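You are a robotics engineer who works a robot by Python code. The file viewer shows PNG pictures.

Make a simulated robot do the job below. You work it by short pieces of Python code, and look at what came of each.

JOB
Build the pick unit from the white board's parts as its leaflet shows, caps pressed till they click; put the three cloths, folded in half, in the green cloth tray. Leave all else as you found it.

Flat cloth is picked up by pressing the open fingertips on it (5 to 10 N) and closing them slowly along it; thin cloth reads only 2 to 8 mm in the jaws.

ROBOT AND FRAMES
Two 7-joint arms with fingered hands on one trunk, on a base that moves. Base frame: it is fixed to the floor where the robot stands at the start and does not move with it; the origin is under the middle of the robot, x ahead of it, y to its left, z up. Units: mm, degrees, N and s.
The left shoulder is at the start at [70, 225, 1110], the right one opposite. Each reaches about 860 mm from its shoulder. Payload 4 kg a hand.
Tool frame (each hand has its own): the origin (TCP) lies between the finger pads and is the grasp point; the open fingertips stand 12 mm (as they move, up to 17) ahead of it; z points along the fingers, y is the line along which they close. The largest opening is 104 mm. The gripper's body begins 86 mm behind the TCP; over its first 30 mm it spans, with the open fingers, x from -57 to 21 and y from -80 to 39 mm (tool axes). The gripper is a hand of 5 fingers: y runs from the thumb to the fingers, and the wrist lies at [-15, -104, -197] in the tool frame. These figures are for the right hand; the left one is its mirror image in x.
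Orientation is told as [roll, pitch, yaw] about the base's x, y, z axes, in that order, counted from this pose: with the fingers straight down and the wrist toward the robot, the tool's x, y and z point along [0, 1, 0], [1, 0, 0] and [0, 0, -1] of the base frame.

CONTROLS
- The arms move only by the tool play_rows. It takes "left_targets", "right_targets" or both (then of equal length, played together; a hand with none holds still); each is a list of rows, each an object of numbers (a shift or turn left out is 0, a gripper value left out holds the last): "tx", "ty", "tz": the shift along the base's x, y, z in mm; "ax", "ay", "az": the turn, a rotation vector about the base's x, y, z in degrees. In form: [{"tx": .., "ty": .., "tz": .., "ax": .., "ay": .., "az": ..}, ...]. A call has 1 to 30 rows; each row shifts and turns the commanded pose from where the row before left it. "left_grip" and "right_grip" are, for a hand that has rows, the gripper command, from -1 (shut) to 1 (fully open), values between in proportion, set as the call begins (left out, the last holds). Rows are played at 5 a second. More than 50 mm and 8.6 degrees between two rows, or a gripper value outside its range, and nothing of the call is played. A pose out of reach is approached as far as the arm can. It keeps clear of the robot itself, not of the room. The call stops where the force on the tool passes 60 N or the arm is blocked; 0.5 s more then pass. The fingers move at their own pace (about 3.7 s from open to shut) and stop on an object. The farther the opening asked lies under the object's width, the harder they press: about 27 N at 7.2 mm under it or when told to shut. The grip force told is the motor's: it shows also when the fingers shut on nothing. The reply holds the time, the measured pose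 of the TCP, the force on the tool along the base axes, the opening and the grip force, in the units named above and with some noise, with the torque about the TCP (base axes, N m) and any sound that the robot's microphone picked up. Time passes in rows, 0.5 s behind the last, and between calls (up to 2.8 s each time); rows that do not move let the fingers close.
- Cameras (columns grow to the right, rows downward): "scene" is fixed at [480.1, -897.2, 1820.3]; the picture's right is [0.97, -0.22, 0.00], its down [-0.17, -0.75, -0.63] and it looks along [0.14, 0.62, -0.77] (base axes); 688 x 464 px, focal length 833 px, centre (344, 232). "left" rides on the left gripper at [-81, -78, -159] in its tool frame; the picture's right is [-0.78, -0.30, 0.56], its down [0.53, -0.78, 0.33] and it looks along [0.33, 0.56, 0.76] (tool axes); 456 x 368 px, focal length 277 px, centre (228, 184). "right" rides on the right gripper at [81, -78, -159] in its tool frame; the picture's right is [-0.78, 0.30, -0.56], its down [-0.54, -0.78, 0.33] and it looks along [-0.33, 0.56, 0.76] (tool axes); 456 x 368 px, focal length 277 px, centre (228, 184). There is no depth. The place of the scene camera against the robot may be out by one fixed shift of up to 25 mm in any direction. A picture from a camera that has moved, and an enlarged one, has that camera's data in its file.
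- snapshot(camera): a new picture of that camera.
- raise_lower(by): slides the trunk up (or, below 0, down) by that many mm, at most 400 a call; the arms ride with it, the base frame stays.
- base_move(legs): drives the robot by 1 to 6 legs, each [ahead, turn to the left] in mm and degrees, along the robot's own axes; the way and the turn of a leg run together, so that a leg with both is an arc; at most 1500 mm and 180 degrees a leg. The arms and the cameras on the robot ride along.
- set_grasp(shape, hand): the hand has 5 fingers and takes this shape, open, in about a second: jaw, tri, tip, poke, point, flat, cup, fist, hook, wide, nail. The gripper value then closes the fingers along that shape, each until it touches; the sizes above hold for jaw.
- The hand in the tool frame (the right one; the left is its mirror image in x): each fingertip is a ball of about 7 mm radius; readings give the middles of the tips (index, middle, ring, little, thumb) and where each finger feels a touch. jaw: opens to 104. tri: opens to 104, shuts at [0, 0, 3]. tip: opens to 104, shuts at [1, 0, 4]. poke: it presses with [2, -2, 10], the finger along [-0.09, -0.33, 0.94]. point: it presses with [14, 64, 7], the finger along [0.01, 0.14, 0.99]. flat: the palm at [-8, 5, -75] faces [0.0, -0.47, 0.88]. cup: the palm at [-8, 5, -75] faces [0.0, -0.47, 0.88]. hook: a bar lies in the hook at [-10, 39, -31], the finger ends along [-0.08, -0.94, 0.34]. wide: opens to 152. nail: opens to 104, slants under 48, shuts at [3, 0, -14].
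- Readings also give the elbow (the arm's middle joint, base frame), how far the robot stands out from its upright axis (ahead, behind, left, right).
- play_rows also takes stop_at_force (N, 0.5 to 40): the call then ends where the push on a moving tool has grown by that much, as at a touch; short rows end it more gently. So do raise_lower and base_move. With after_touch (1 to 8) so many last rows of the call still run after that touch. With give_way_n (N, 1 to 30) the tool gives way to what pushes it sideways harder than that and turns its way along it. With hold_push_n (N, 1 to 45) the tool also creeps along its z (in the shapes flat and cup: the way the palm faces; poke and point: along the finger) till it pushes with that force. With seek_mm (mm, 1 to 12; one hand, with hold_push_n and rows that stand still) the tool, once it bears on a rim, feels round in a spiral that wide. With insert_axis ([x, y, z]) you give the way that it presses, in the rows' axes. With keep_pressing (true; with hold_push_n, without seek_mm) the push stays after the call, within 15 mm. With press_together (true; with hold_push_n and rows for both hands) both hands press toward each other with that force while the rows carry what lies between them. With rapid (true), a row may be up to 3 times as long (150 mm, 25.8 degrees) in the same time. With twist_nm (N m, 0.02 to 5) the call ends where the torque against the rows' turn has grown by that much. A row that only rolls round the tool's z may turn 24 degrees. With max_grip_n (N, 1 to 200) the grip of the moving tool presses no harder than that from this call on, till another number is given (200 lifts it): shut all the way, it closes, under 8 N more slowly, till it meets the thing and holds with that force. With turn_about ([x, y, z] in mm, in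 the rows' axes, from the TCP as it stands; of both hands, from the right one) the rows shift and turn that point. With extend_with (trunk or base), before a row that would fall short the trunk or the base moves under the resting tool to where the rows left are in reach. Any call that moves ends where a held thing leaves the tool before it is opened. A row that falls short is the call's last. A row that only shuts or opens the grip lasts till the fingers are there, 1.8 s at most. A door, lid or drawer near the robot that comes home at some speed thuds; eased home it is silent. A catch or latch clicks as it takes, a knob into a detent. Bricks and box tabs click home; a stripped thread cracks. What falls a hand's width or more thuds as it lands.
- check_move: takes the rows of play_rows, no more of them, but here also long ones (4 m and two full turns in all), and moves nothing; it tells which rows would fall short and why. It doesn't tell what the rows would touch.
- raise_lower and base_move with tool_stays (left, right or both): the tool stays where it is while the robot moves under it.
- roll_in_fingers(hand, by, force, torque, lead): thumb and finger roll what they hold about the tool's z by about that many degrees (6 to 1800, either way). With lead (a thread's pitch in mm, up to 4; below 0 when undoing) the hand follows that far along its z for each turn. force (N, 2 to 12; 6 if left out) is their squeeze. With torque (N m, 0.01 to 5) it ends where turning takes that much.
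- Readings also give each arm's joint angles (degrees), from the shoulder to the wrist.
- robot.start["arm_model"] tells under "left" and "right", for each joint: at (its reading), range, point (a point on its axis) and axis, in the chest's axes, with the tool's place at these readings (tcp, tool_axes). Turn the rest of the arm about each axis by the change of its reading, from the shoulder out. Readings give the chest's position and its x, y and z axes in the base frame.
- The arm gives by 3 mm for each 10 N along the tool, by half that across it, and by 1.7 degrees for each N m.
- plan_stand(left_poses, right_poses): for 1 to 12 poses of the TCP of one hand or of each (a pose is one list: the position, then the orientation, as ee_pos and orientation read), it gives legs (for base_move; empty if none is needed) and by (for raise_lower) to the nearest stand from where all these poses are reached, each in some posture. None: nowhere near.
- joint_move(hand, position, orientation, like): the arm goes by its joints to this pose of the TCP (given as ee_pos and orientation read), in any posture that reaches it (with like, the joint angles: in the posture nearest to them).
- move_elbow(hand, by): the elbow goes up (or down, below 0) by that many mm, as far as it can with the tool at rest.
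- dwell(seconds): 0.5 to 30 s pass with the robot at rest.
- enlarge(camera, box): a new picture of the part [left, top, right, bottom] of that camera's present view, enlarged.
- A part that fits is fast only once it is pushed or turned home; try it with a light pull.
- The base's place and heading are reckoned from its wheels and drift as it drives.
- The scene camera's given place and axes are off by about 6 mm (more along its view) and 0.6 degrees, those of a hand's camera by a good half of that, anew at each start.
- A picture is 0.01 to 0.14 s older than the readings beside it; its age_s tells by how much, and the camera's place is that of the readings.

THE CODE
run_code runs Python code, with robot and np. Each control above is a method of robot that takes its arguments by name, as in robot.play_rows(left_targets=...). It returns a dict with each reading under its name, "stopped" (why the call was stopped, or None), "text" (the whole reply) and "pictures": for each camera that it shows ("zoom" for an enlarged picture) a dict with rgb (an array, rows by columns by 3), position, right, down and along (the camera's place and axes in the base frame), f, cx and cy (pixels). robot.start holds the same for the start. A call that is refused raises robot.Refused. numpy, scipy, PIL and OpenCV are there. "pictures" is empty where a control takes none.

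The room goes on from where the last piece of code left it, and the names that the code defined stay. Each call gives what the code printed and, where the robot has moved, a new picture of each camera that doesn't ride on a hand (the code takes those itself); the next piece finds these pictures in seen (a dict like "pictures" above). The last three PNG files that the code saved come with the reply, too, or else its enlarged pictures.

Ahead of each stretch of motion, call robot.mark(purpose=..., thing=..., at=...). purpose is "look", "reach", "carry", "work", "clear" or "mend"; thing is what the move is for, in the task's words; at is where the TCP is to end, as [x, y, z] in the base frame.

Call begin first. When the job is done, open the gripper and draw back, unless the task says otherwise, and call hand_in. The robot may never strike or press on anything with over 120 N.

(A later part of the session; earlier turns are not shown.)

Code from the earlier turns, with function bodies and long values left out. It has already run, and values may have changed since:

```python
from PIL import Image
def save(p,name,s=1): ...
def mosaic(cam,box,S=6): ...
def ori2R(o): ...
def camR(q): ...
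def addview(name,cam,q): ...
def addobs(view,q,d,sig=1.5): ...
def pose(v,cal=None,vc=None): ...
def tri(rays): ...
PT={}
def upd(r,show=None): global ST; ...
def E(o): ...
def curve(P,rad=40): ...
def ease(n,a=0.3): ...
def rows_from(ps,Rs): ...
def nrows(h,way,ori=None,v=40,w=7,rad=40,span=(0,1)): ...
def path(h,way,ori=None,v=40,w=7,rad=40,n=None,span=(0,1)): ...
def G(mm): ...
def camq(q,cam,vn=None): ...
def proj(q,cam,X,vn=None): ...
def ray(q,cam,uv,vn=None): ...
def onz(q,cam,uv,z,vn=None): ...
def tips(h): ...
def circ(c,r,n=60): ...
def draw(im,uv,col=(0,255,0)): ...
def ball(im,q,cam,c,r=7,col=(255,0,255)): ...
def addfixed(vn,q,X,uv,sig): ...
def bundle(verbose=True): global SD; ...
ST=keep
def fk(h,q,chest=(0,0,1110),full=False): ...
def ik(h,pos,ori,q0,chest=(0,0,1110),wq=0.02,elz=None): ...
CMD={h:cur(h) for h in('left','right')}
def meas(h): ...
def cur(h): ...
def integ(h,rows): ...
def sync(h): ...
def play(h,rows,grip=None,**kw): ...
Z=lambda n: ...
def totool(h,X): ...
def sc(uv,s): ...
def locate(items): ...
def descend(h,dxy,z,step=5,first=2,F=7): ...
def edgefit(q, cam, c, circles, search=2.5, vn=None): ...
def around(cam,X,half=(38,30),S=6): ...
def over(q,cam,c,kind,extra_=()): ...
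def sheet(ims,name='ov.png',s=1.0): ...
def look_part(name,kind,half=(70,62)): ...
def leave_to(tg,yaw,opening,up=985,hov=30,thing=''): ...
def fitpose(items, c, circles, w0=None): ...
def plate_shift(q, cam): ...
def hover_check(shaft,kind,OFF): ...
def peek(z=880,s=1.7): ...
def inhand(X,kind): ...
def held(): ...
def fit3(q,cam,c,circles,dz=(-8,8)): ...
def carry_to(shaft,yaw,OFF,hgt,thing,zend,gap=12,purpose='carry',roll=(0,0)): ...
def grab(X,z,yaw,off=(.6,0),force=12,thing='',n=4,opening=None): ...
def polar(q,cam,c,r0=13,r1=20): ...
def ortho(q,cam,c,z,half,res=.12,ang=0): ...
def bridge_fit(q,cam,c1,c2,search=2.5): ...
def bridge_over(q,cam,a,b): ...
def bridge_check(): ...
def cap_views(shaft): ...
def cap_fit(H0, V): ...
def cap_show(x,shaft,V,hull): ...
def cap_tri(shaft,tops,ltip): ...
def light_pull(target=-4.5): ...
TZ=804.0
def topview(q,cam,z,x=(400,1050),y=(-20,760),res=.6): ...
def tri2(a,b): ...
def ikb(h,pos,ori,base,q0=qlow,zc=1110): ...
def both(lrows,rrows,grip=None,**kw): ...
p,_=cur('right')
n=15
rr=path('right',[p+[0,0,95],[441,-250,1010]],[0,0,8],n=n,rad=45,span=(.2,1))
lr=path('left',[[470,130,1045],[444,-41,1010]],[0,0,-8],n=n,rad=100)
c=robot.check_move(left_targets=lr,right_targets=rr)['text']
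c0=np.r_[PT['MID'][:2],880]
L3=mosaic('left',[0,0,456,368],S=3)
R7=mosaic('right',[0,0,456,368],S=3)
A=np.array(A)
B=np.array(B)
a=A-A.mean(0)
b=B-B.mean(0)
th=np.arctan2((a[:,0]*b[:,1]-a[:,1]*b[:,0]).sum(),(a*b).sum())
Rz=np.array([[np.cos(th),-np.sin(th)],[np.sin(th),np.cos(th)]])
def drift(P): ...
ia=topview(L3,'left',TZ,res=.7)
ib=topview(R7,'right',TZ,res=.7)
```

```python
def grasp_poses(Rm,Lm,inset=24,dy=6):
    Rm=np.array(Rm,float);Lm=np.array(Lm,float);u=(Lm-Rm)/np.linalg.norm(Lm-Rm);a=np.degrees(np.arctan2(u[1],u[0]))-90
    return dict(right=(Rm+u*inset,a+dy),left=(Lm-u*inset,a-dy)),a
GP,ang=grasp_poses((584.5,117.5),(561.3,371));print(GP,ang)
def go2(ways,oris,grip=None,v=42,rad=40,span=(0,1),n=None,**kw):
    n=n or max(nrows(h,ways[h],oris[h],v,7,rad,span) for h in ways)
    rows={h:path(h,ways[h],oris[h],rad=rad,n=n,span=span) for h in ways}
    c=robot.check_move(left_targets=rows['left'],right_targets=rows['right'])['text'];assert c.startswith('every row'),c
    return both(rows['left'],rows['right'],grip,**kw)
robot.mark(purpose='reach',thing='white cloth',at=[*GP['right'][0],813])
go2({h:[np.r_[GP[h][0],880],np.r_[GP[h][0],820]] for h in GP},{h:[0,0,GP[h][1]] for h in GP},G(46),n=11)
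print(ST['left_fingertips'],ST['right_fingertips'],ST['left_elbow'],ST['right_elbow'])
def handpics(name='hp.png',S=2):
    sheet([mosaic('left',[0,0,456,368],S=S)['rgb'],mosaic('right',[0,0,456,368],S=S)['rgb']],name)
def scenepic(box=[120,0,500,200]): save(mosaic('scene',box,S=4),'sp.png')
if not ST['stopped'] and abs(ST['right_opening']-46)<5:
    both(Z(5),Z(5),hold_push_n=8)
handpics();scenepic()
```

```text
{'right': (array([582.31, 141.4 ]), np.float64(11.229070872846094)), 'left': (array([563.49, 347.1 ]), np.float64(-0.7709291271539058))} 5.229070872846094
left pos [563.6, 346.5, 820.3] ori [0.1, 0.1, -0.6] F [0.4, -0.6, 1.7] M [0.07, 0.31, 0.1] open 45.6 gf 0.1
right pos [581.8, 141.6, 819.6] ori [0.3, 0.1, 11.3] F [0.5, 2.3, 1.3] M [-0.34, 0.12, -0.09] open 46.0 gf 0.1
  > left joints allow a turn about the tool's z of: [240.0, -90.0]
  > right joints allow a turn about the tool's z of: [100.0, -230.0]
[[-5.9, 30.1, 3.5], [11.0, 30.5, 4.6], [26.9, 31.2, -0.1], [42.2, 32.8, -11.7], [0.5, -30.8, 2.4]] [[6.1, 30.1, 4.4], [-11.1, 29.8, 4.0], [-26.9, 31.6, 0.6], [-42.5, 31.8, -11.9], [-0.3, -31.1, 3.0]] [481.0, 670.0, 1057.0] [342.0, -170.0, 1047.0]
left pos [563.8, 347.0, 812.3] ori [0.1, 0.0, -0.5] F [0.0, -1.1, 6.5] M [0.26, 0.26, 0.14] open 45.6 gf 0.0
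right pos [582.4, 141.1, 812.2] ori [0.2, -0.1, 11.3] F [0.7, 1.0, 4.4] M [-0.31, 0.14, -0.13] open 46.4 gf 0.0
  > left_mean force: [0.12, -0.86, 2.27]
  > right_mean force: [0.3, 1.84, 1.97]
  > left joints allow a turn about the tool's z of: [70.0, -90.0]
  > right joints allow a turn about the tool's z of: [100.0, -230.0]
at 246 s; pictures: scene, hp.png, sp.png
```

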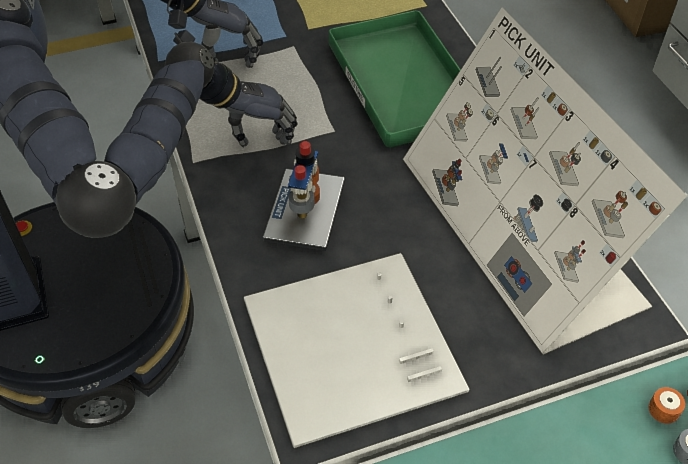

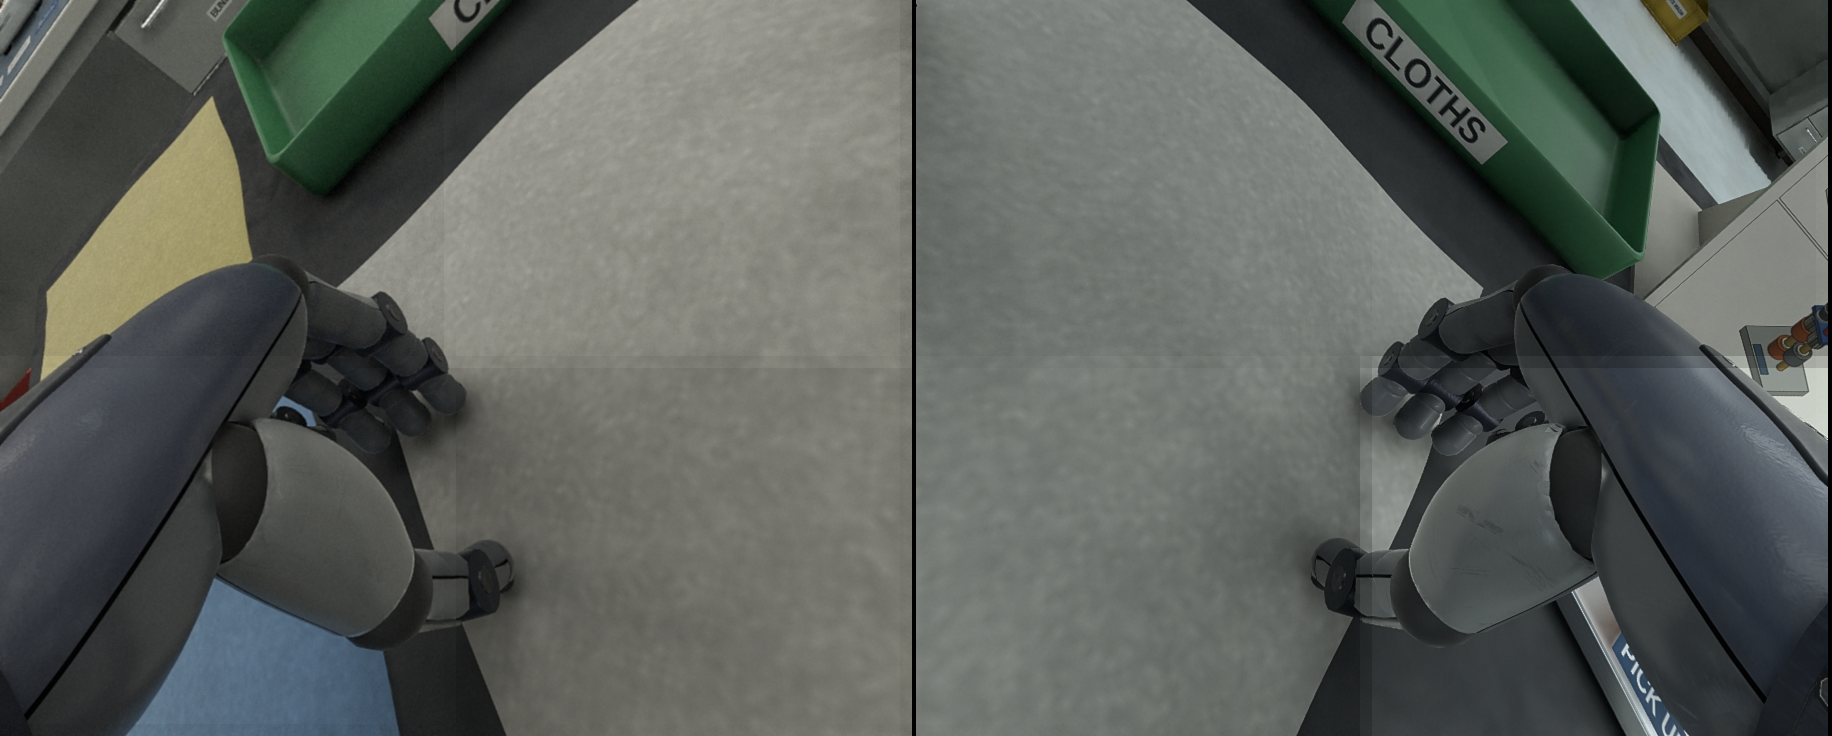

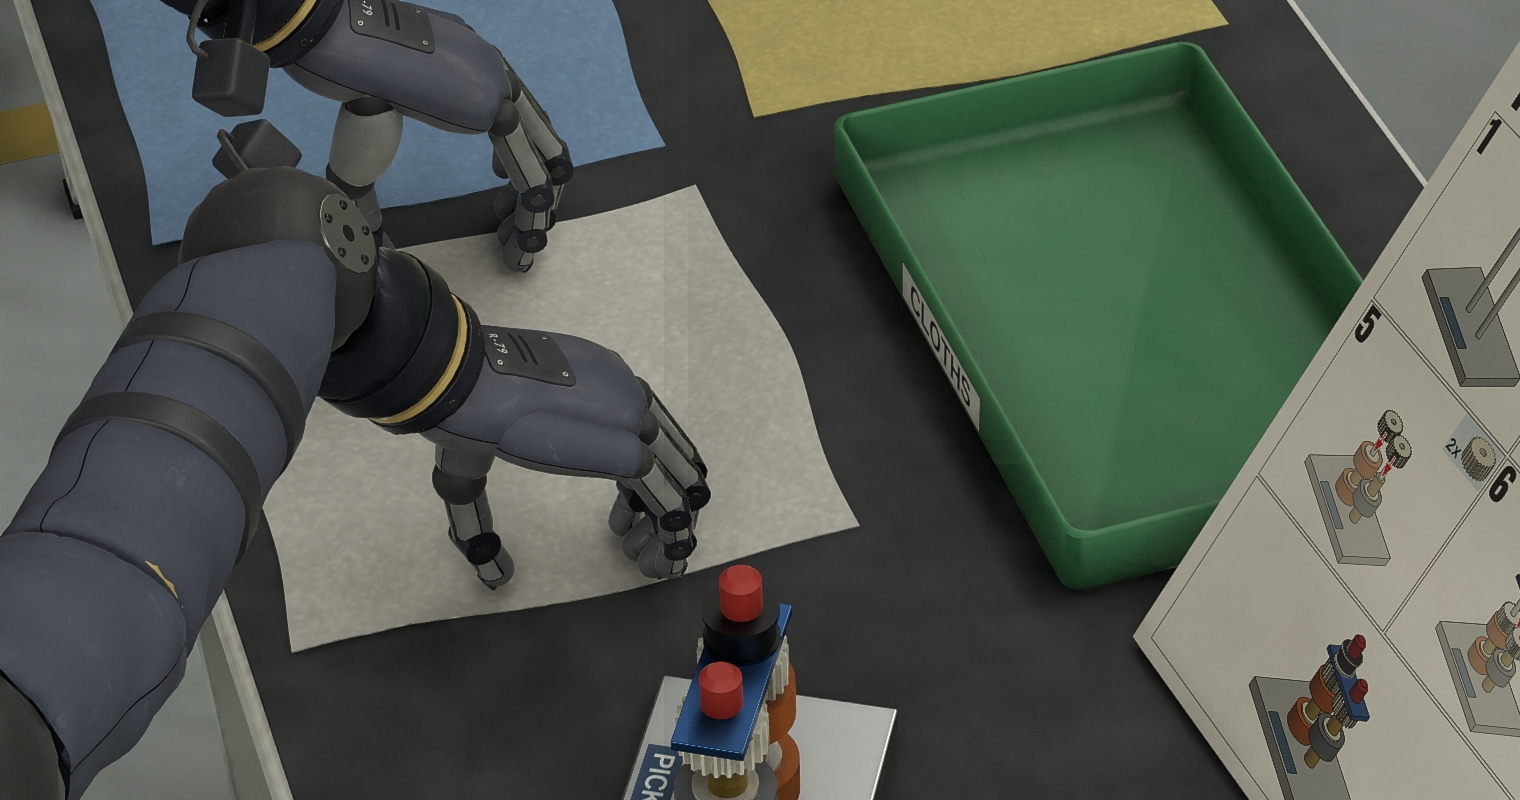

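```python
robot.mark(purpose='work',thing='white cloth',at=[*GP['right'][0],812])
both(Z(3),Z(3),hold_push_n=9)
both(Z(12),Z(12),-1,hold_push_n=8,max_grip_n=7.5)
print(ST['left_fingertips'],ST['right_fingertips'])
handpics();scenepic()
```

```text
left pos [563.6, 346.9, 812.2] ori [0.0, -0.1, -0.5] F [0.3, -1.1, 8.9] M [0.25, 0.29, 0.13] open 46.0 gf 0.0
right pos [582.5, 141.6, 812.0] ori [0.2, -0.2, 11.2] F [0.5, -0.2, 10.5] M [-0.33, 0.17, 0.04] open 46.4 gf 0.0
  > left_mean force: [0.14, -1.09, 8.13]
  > right_mean force: [0.5, -0.22, 7.75]
  > left joints allow a turn about the tool's z of: [70.0, -90.0]
  > right joints allow a turn about the tool's z of: [100.0, -230.0]
STOPPED: stopped in row 1 (left hand): the held thing left the tool; the commanded pose is now the measured one
left pos [565.7, 346.6, 811.7] ori [-0.1, -0.5, -0.4] F [-0.9, -1.2, -0.4] M [0.19, 0.02, 0.17] open 25.5 gf 7.6
right pos [583.4, 142.1, 812.6] ori [0.3, -0.2, 11.2] F [1.5, 1.3, 0.8] M [-0.24, 0.41, -0.13] open 25.1 gf 2.6
  > left joints allow a turn about the tool's z of: [70.0, -90.0]
  > right joints allow a turn about the tool's z of: [100.0, -230.0]
  > stopped in row 1 (left hand): the held thing left the tool; the commanded pose is now the measured one
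[[-5.6, 11.1, 2.5], [11.5, 20.9, 3.3], [27.6, 15.3, -0.5], [43.2, 16.9, -12.6], [-0.5, -12.7, 0.7]] [[6.5, 6.3, 2.9], [-11.2, 26.2, 3.6], [-27.1, 11.5, 1.5], [-42.8, 13.6, -12.1], [-0.4, -20.9, 2.2]]
at 250 s; pictures: scene, hp.png, sp.png
```

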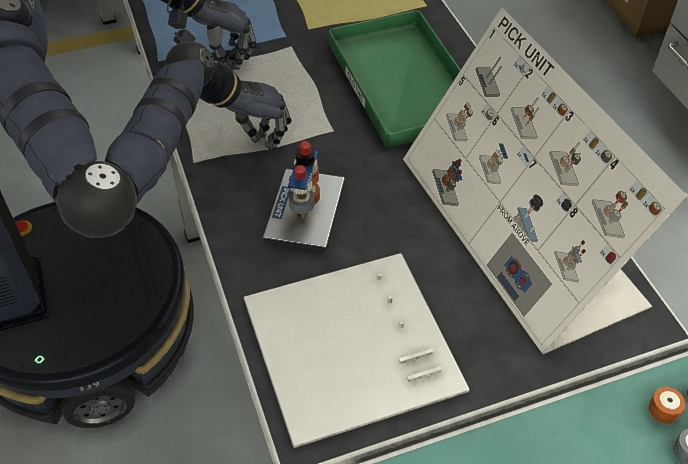

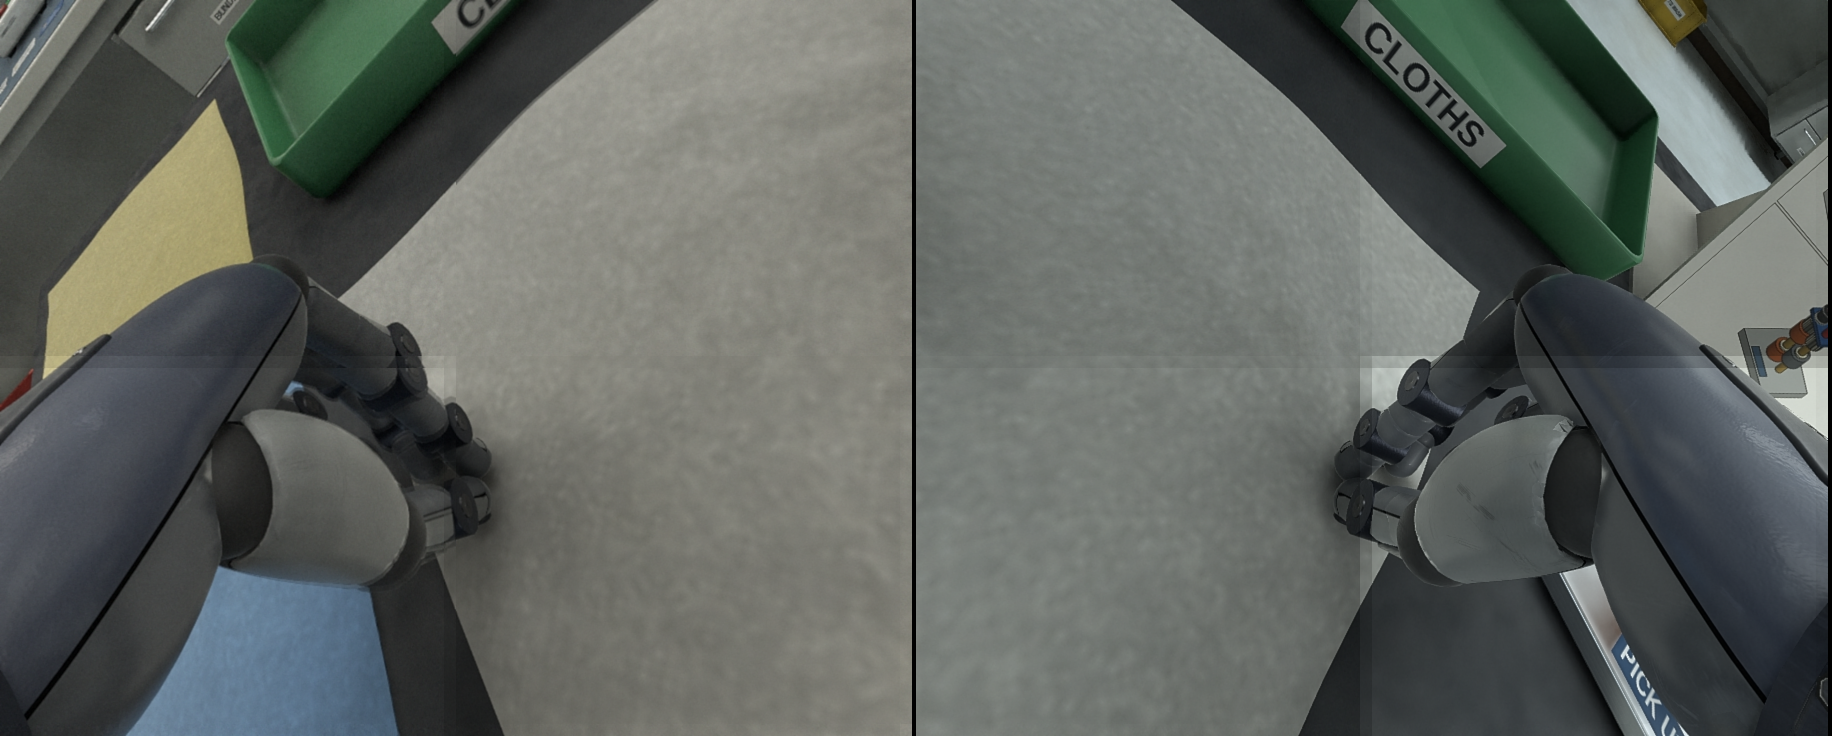

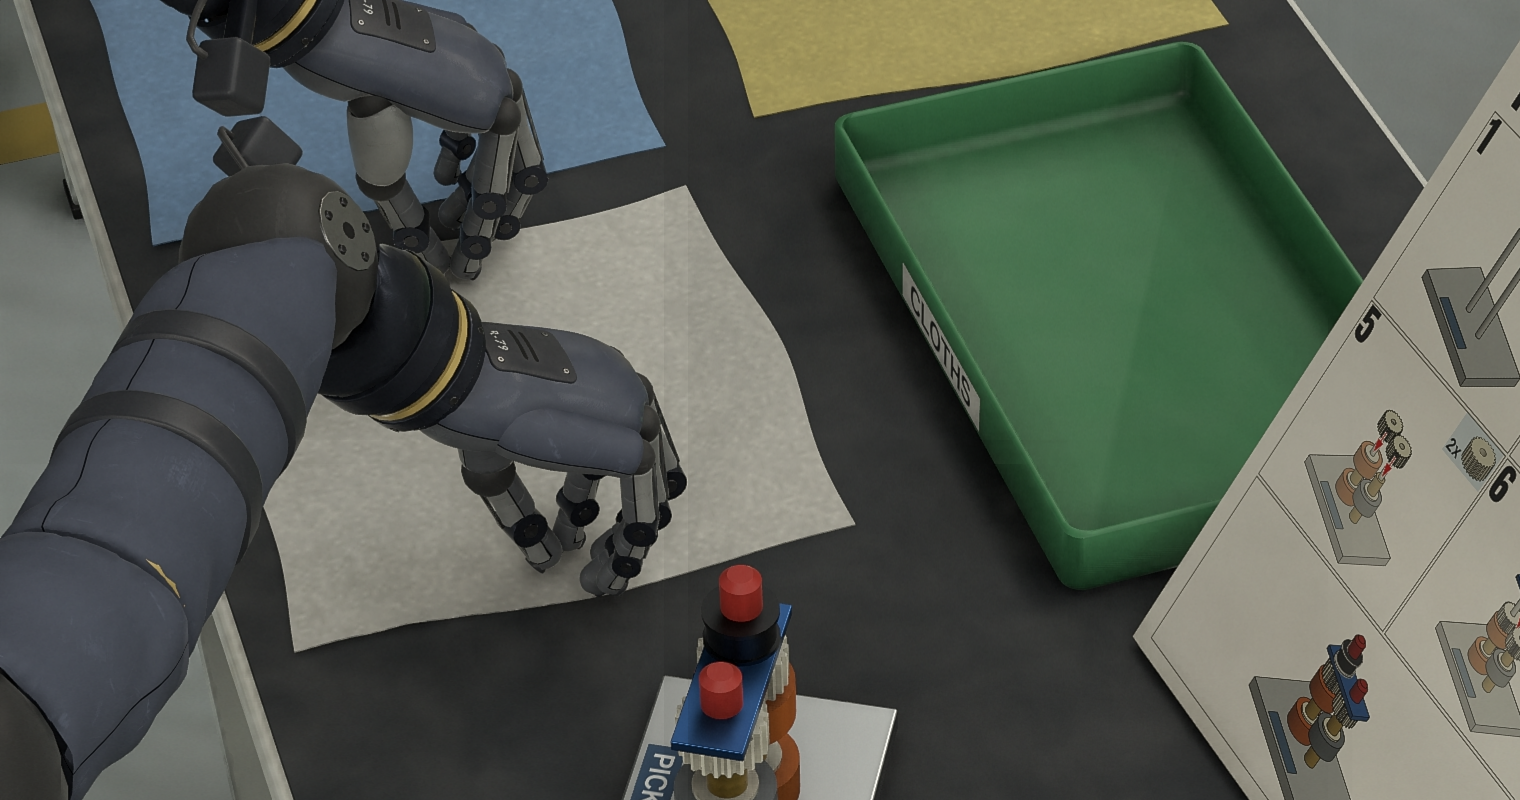

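```python
def closeup(name='cu.png',half=(55,50)):
    ims=[around(h,np.array(ST[h+'_ee_pos']),half)['rgb'] for h in('left','right')]
    ims.append(around('scene',np.array(ST['right_ee_pos']),(45,50))['rgb'])
    sheet([(255*(i/255.)**.8).astype(np.uint8) for i in ims],name)
closeup();print(ST['text'])
```

```text
time_s: 248.7
left_ee_pos: [565.7, 346.6, 811.7]
left_orientation: [-0.1, -0.5, -0.4]
left_ft_force: [-0.9, -1.2, -0.4]
left_moment: [0.19, 0.02, 0.17]
left_opening: 25.5
left_gripper_force: 7.6
left_shape: jaw
left_fingertips: [[-5.6, 11.1, 2.5], [11.5, 20.9, 3.3], [27.6, 15.3, -0.5], [43.2, 16.9, -12.6], [-0.5, -12.7, 0.7]]
left_joint angles: [79.9, 13.8, -100.1, 115.5, 38.5, -88.6, 99.7]
left_elbow: [479.0, 670.0, 1050.0]
right_ee_pos: [583.4, 142.1, 812.6]
right_orientation: [0.3, -0.2, 11.2]
right_ft_force: [1.5, 1.3, 0.8]
right_moment: [-0.24, 0.41, -0.13]
right_opening: 25.1
right_gripper_force: 2.6
right_shape: jaw
right_fingertips: [[6.5, 6.3, 2.9], [-11.2, 26.2, 3.6], [-27.1, 11.5, 1.5], [-42.8, 13.6, -12.1], [-0.4, -20.9, 2.2]]
right_joint angles: [51.2, 72.9, -70.4, 134.2, 36.9, -65.3, 64.0]
right_elbow: [343.0, -169.0, 1044.0]
left joints allow a turn about the tool's z of: [70.0, -90.0]
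right joints allow a turn about the tool's z of: [100.0, -230.0]
trunk travel left (down, up): [-606.0, 334.0]
robot x, y, heading: [123.7, 344.6, 6.0]
stands out: [500.0, 270.0, 350.0, 600.0]
chest position: [122.7, 345.2, 1110.7]
chest axes: [[0.9943, 0.1065, -0.0002], [-0.1065, 0.9943, 0.0002], [0.0002, -0.0002, 1.0]]
stopped in row 1 (left hand): the held thing left the tool; the commanded pose is now the measured one
at 250 s; pictures: cu.png
```

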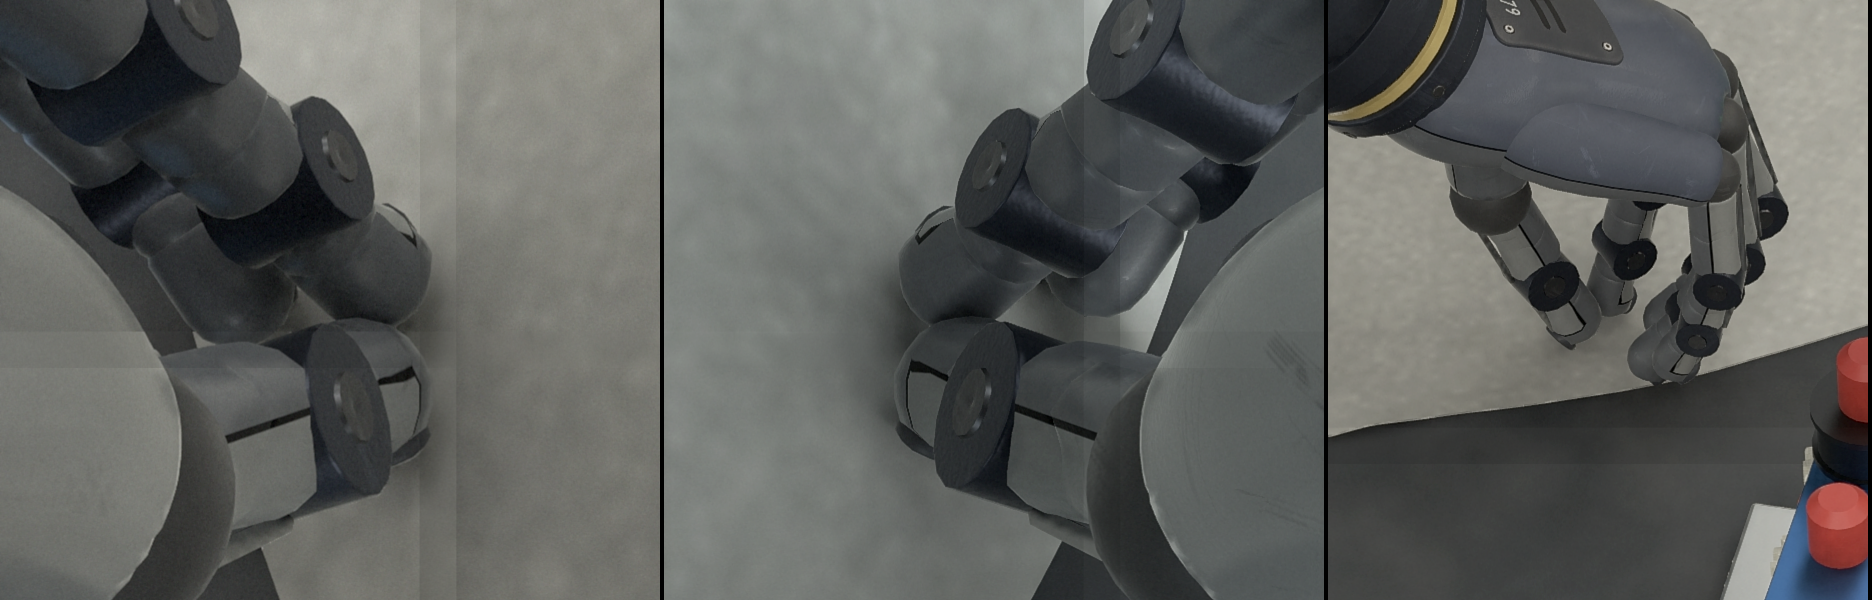

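```python
robot.mark(purpose='mend',thing='white cloth',at=[*GP['right'][0],812])
CMD['left']=meas('left');CMD['right']=meas('right')
def nudge(h,n,z,k=2):
    p,q=cur(h);d=np.r_[GP[h][0],z]-p
    return [dict(tx=float(d[0]/k),ty=float(d[1]/k),tz=float(d[2]/k))]*k+Z(n-k)
both(nudge('left',10,816),nudge('right',10,816),G(72),max_grip_n=200)
both(Z(7),Z(7),hold_push_n=9)
print(ST['left_fingertips'],ST['right_fingertips'])
both(Z(4),Z(4),G(44),hold_push_n=9)
print(ST['left_fingertips'],ST['right_fingertips'])
handpics();scenepic()
```

```text
left pos [563.2, 347.3, 815.9] ori [-0.1, -0.4, -0.4] F [1.0, -0.5, 1.1] M [0.11, 0.33, -0.05] open 71.1 gf 0.1
right pos [582.3, 141.3, 816.4] ori [0.3, -0.2, 11.2] F [2.0, 0.1, 1.1] M [0.06, 0.39, -0.07] open 71.8 gf 0.1
  > left_mean force: [0.85, -0.44, 1.15]
  > right_mean force: [2.06, 0.2, 1.28]
  > left joints allow a turn about the tool's z of: [70.0, -80.0]
  > right joints allow a turn about the tool's z of: [100.0, -230.0]
left pos [564.0, 347.0, 811.9] ori [-0.1, -0.8, -0.3] F [0.0, 0.7, 10.6] M [0.12, 0.37, 0.15] open 71.4 gf 0.0
right pos [582.7, 141.4, 812.1] ori [0.1, -0.6, 11.1] F [0.2, -1.5, 10.8] M [-0.09, 0.17, 0.04] open 73.0 gf 0.0
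  > left_mean force: [0.36, -0.02, 6.57]
  > right_mean force: [0.22, -0.56, 6.59]
  > left joints allow a turn about the tool's z of: [70.0, -90.0]
  > right joints allow a turn about the tool's z of: [100.0, -230.0]
[[-6.4, 42.8, 4.5], [11.6, 42.5, 4.5], [27.8, 44.4, 0.8], [42.2, 45.3, -13.2], [-0.1, -44.3, 3.0]] [[6.7, 43.1, 3.7], [-10.9, 43.1, 3.8], [-28.0, 43.9, 0.3], [-41.9, 42.5, -11.8], [-0.5, -43.8, 3.5]]
left pos [566.6, 347.0, 811.2] ori [-0.1, -1.3, -0.4] F [4.5, -1.5, 10.0] M [0.15, -0.02, 0.04] open 23.2 gf 1.9
right pos [584.6, 142.8, 810.9] ori [0.2, -1.0, 11.4] F [4.2, 1.3, 9.9] M [-0.17, 0.07, -0.02] open 22.8 gf 2.0
  > left_mean force: [2.9, -1.77, 7.33]
  > left_touch: [-, -, -, -, [-4.9, -15.3, 10.7]]
  > right_mean force: [2.62, 0.77, 7.48]
  > left joints allow a turn about the tool's z of: [70.0, -90.0]
  > right joints allow a turn about the tool's z of: [100.0, -230.0]
[[-6.2, 13.7, 3.7], [10.9, 21.9, 3.4], [27.4, 12.8, -0.3], [42.5, 14.4, -12.3], [-2.1, -13.2, 0.9]] [[5.9, 12.4, 3.8], [-11.4, 20.0, 2.5], [-27.2, 12.6, 0.5], [-43.7, 14.9, -12.2], [0.5, -13.6, 1.3]]
at 256 s; pictures: scene, hp.png, sp.png
```

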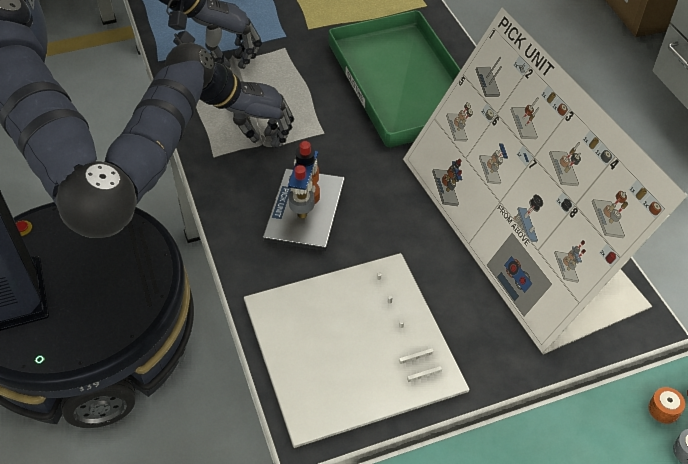

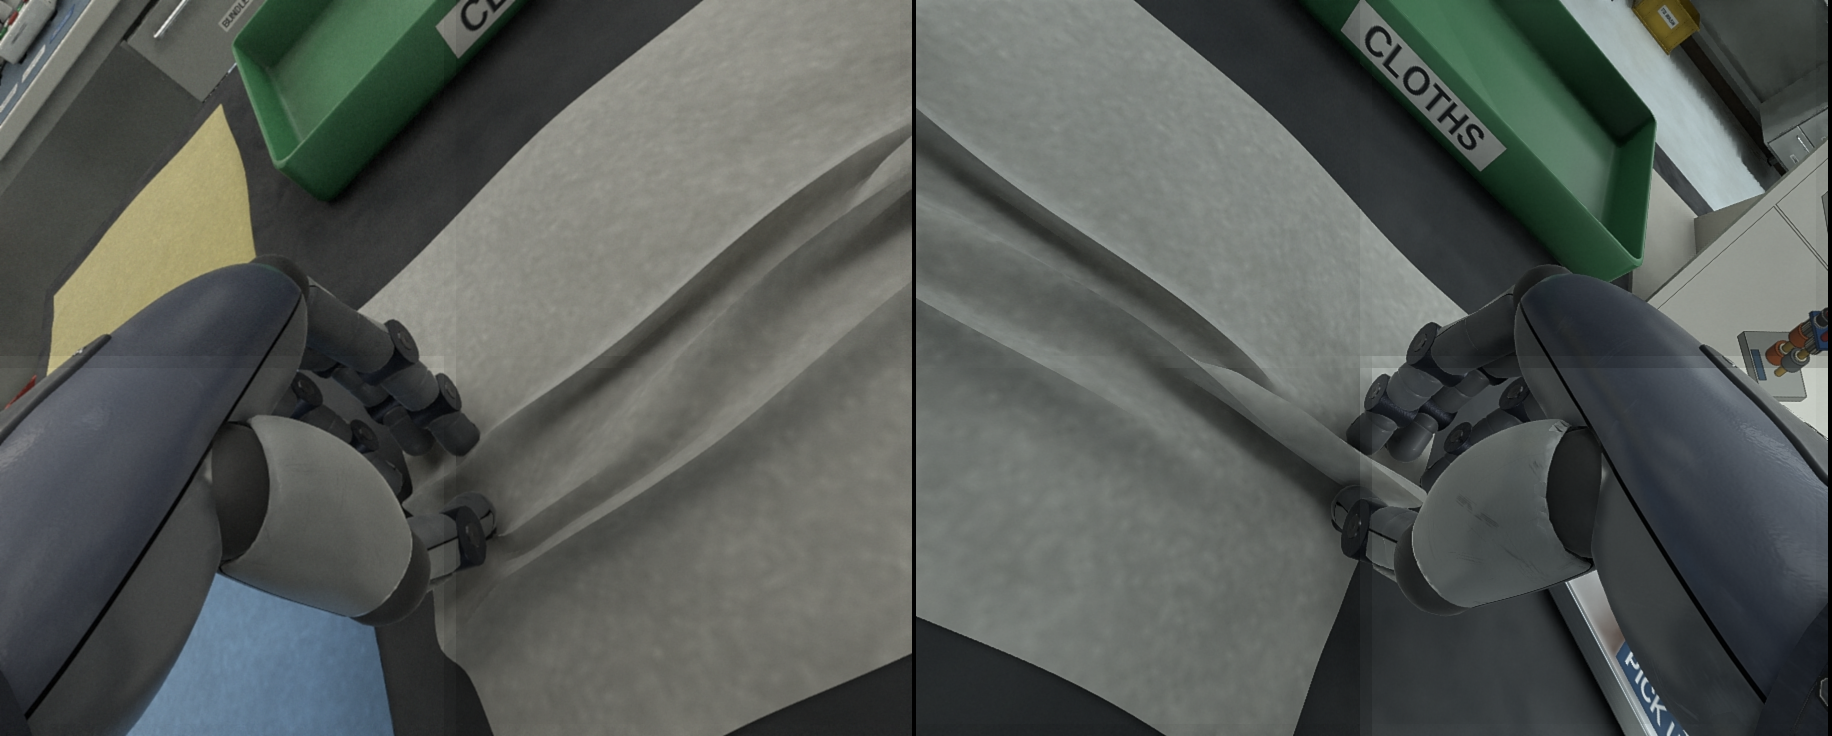

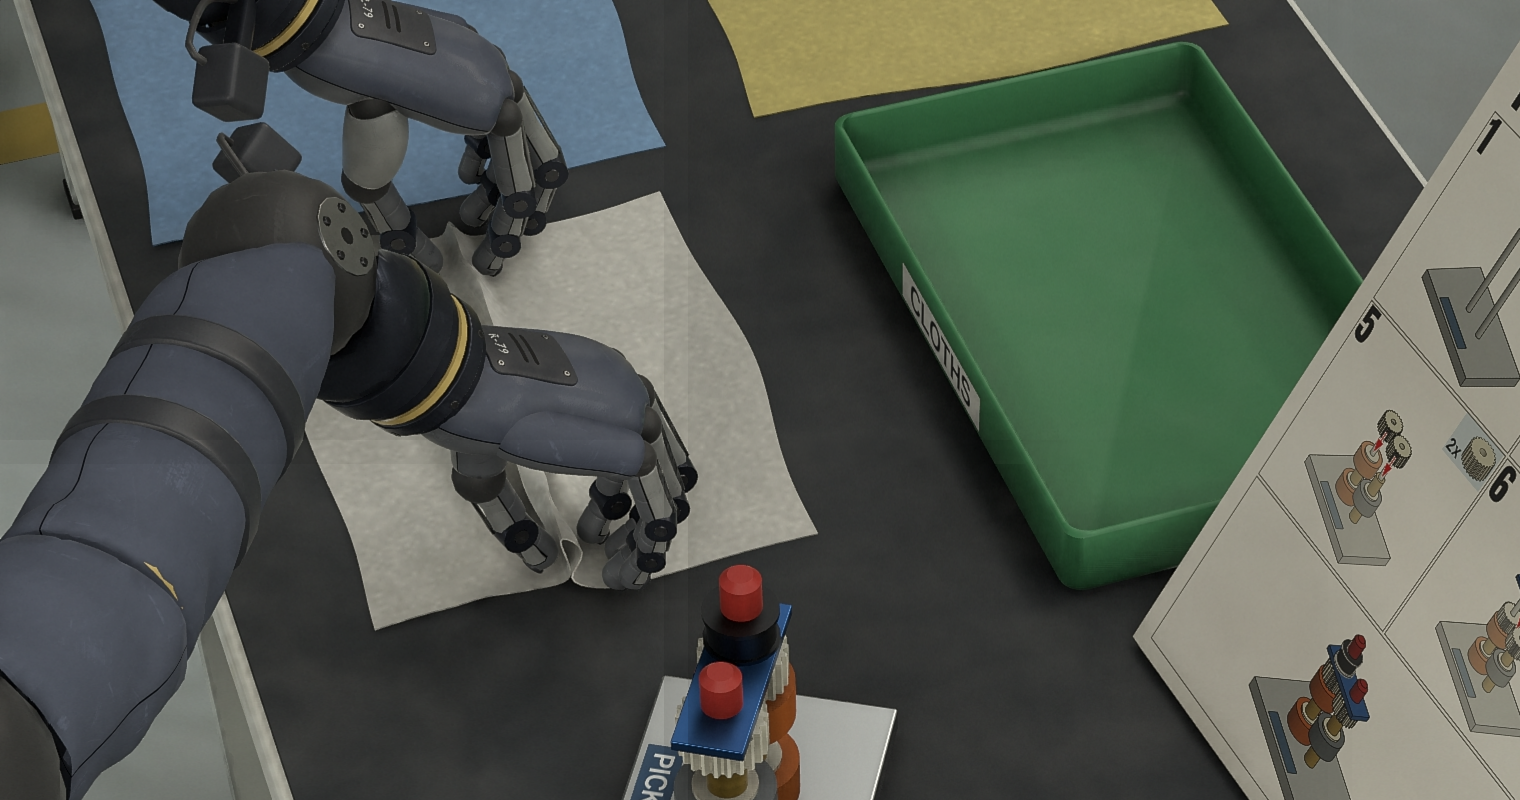

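```python
closeup('cu0.png')
robot.mark(purpose='work',thing='white cloth',at=[*GP['right'][0],812])
both(Z(5),Z(5),-1,hold_push_n=7)
print(ST['left_fingertips'],ST['right_fingertips'])
closeup();handpics()
```

```text
left pos [564.2, 346.2, 813.1] ori [-0.3, -0.9, -0.4] F [0.7, -0.9, 8.7] M [0.19, 0.08, -0.01] open 3.0 gf 27.1
right pos [582.7, 140.5, 812.1] ori [0.2, -0.6, 11.2] F [-0.2, -1.7, 9.6] M [-0.23, 0.17, -0.19] open 3.0 gf 27.2
  > left_mean force: [1.7, -1.54, 8.27]
  > right_mean force: [1.07, -0.17, 8.36]
  > left joints allow a turn about the tool's z of: [70.0, -90.0]
  > right joints allow a turn about the tool's z of: [100.0, -230.0]
[[-4.5, 7.6, 4.3], [10.6, 6.1, 2.0], [28.2, 1.5, 0.0], [42.5, 3.5, -12.4], [0.1, -3.7, 0.2]] [[6.1, 8.1, 3.7], [-11.4, 7.7, 2.9], [-28.0, 2.6, -0.1], [-42.8, 4.5, -13.0], [-0.1, -1.0, -1.5]]
at 259 s; pictures: scene, cu0.png, cu.png, hp.png
```

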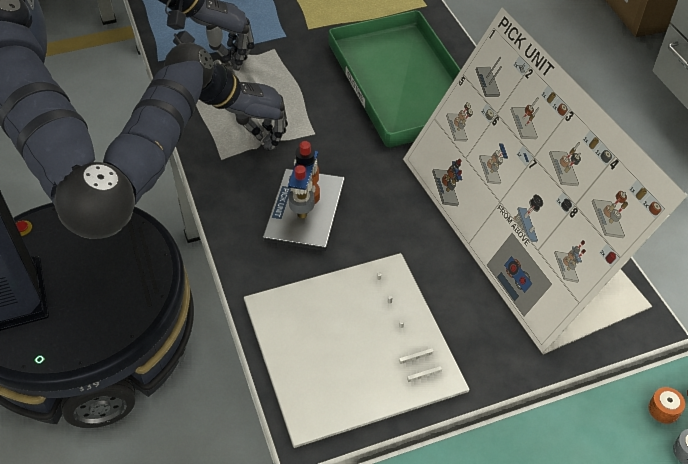

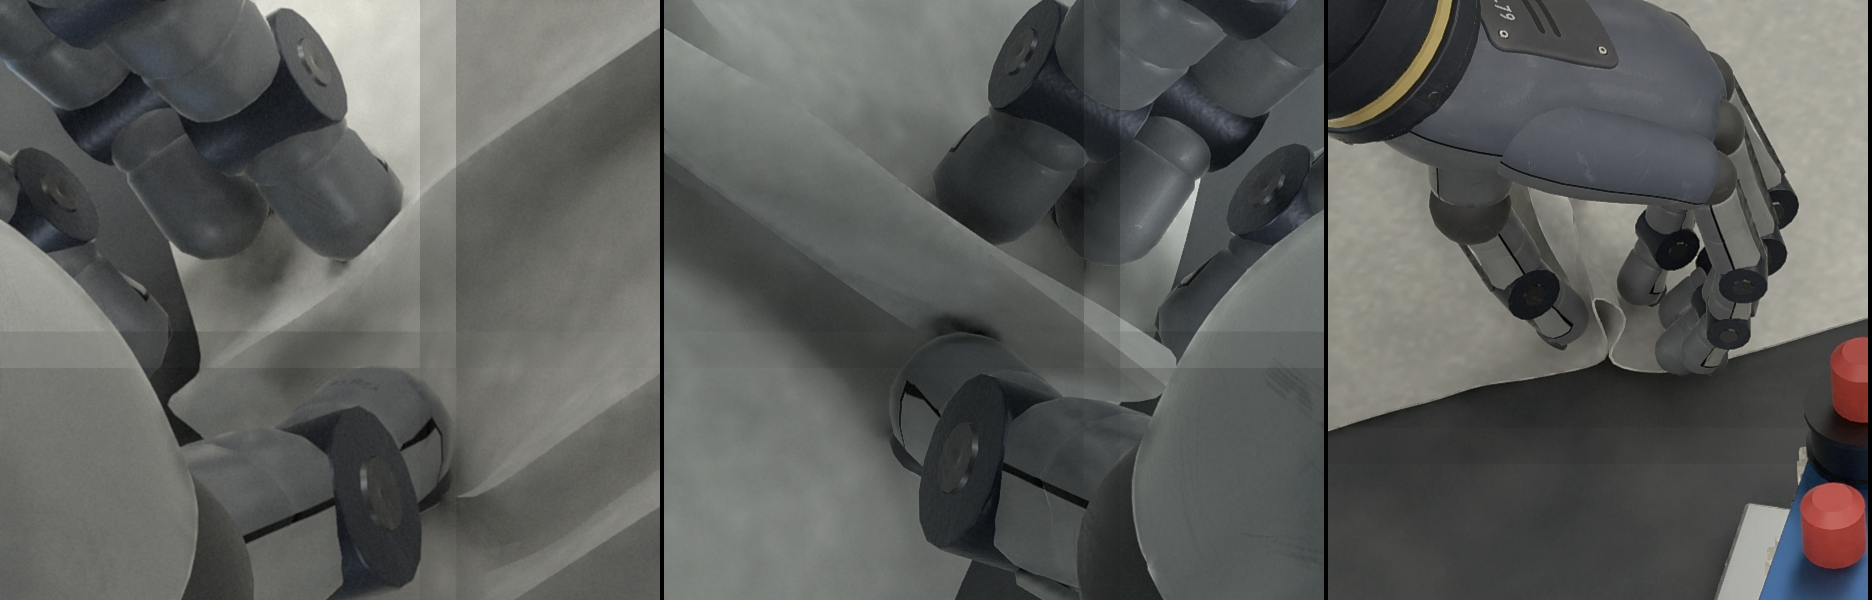

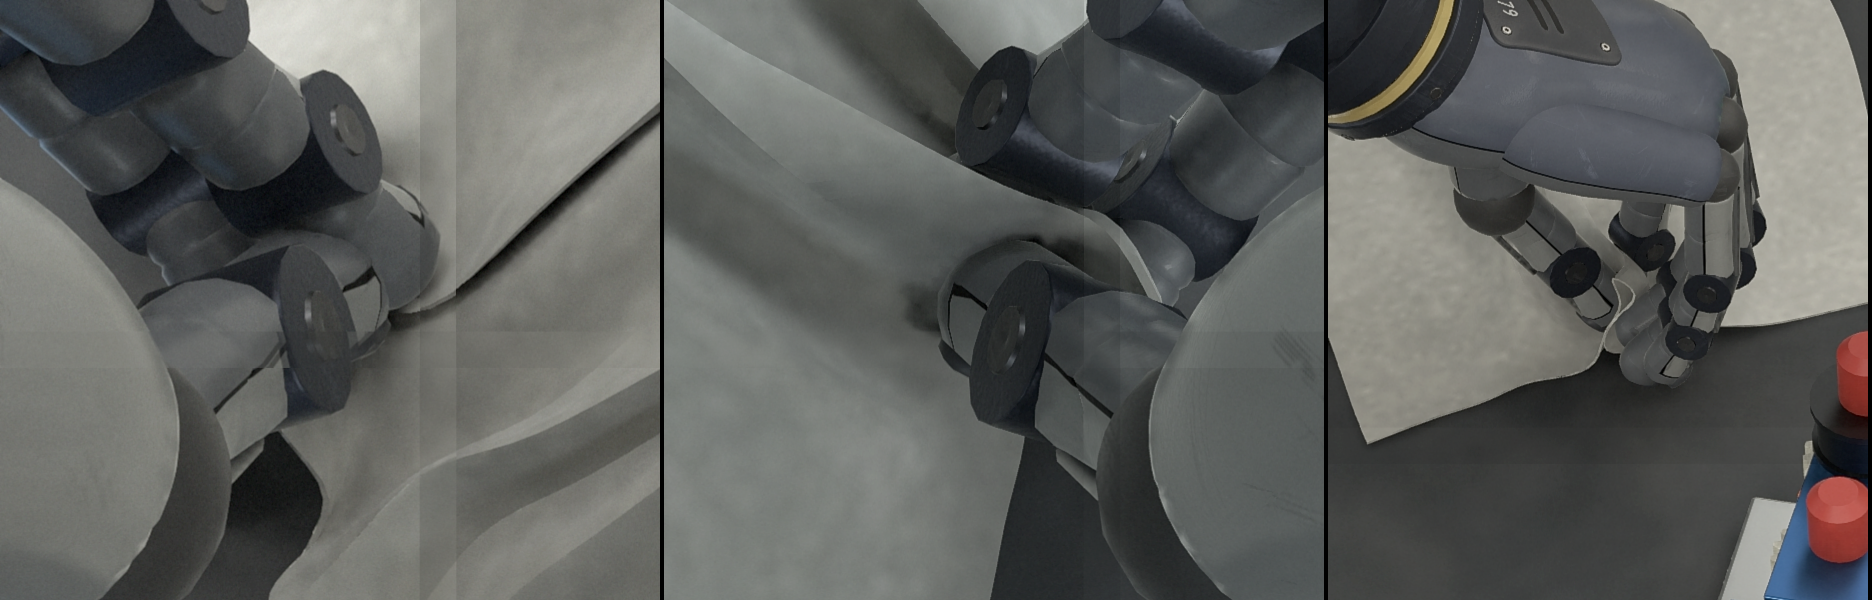

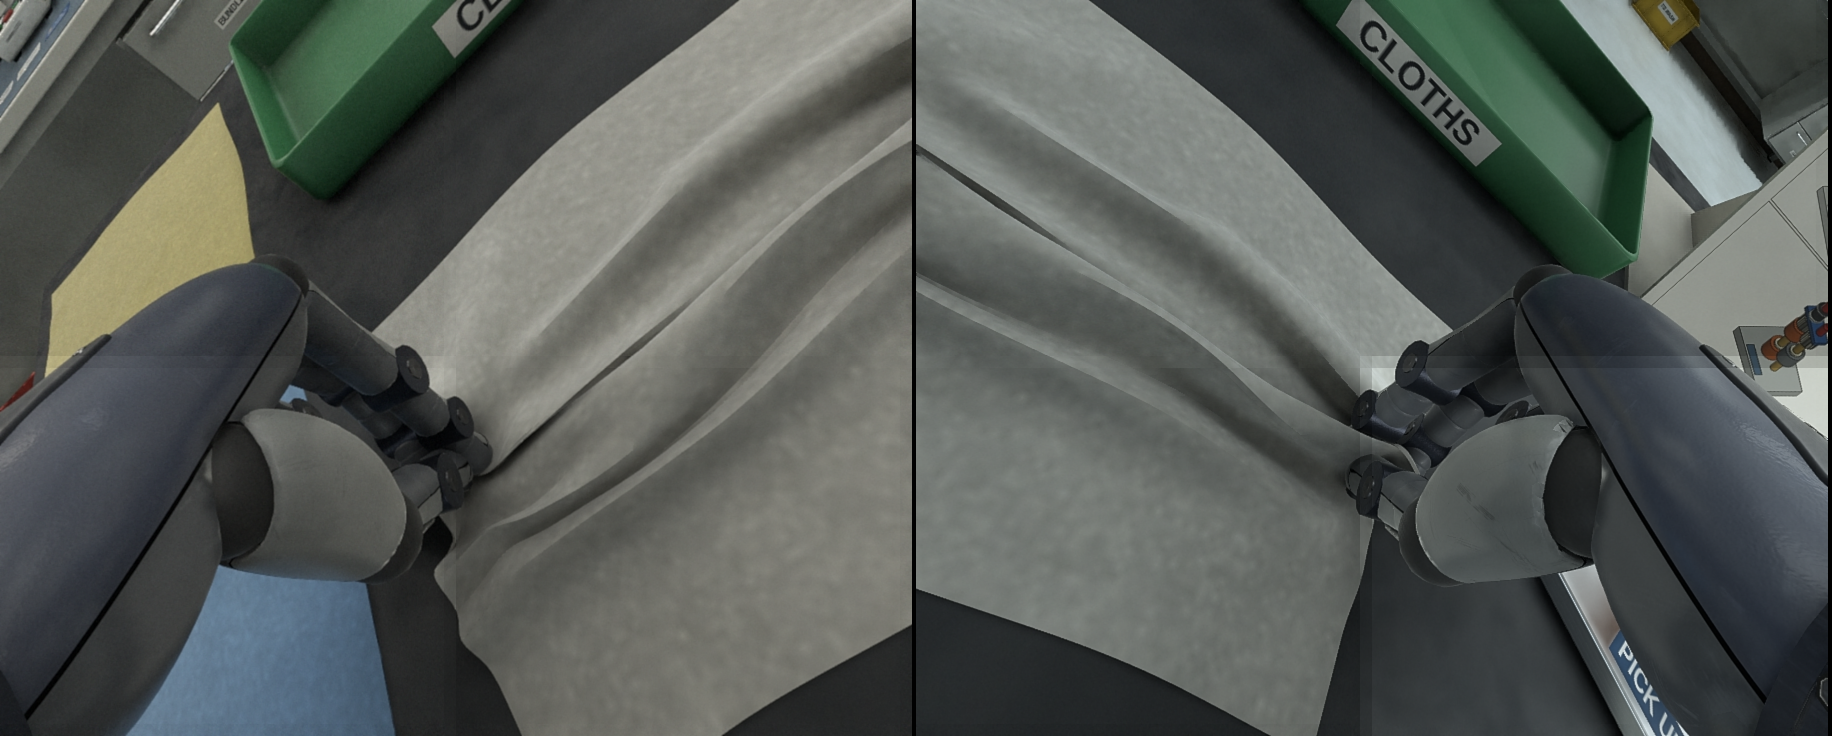

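```python
robot.mark(purpose='work',thing='white cloth',at=[*GP['right'][0],960])
go2({h:[np.r_[GP[h][0],955]] for h in GP},{h:[0,0,GP[h][1]] for h in GP},n=14)
print(ST['left_fingertips'],ST['right_fingertips'])
handpics();scenepic()
```

```text
left pos [563.1, 348.1, 955.3] ori [0.0, 0.5, -0.8] F [-0.1, -1.8, -0.4] M [0.2, -0.09, 0.13] open 0.0 gf 26.9
right pos [582.7, 141.3, 957.1] ori [0.2, 0.2, 11.2] F [2.1, 3.8, 1.0] M [-0.41, 0.52, -0.31] open 0.0 gf 27.4
  > left joints allow a turn about the tool's z of: [240.0, -100.0]
  > right joints allow a turn about the tool's z of: [110.0, -220.0]
[[-6.2, 4.8, 4.5], [11.7, 6.5, 4.0], [28.5, -0.1, -0.5], [42.7, 1.7, -11.8], [-0.4, 1.6, -0.7]] [[8.8, 7.7, 4.6], [-11.5, 5.1, 3.0], [-28.3, -1.5, -0.2], [-43.3, 1.8, -12.3], [1.3, -1.6, 0.6]]
at 264 s; pictures: scene, hp.png, sp.png
```

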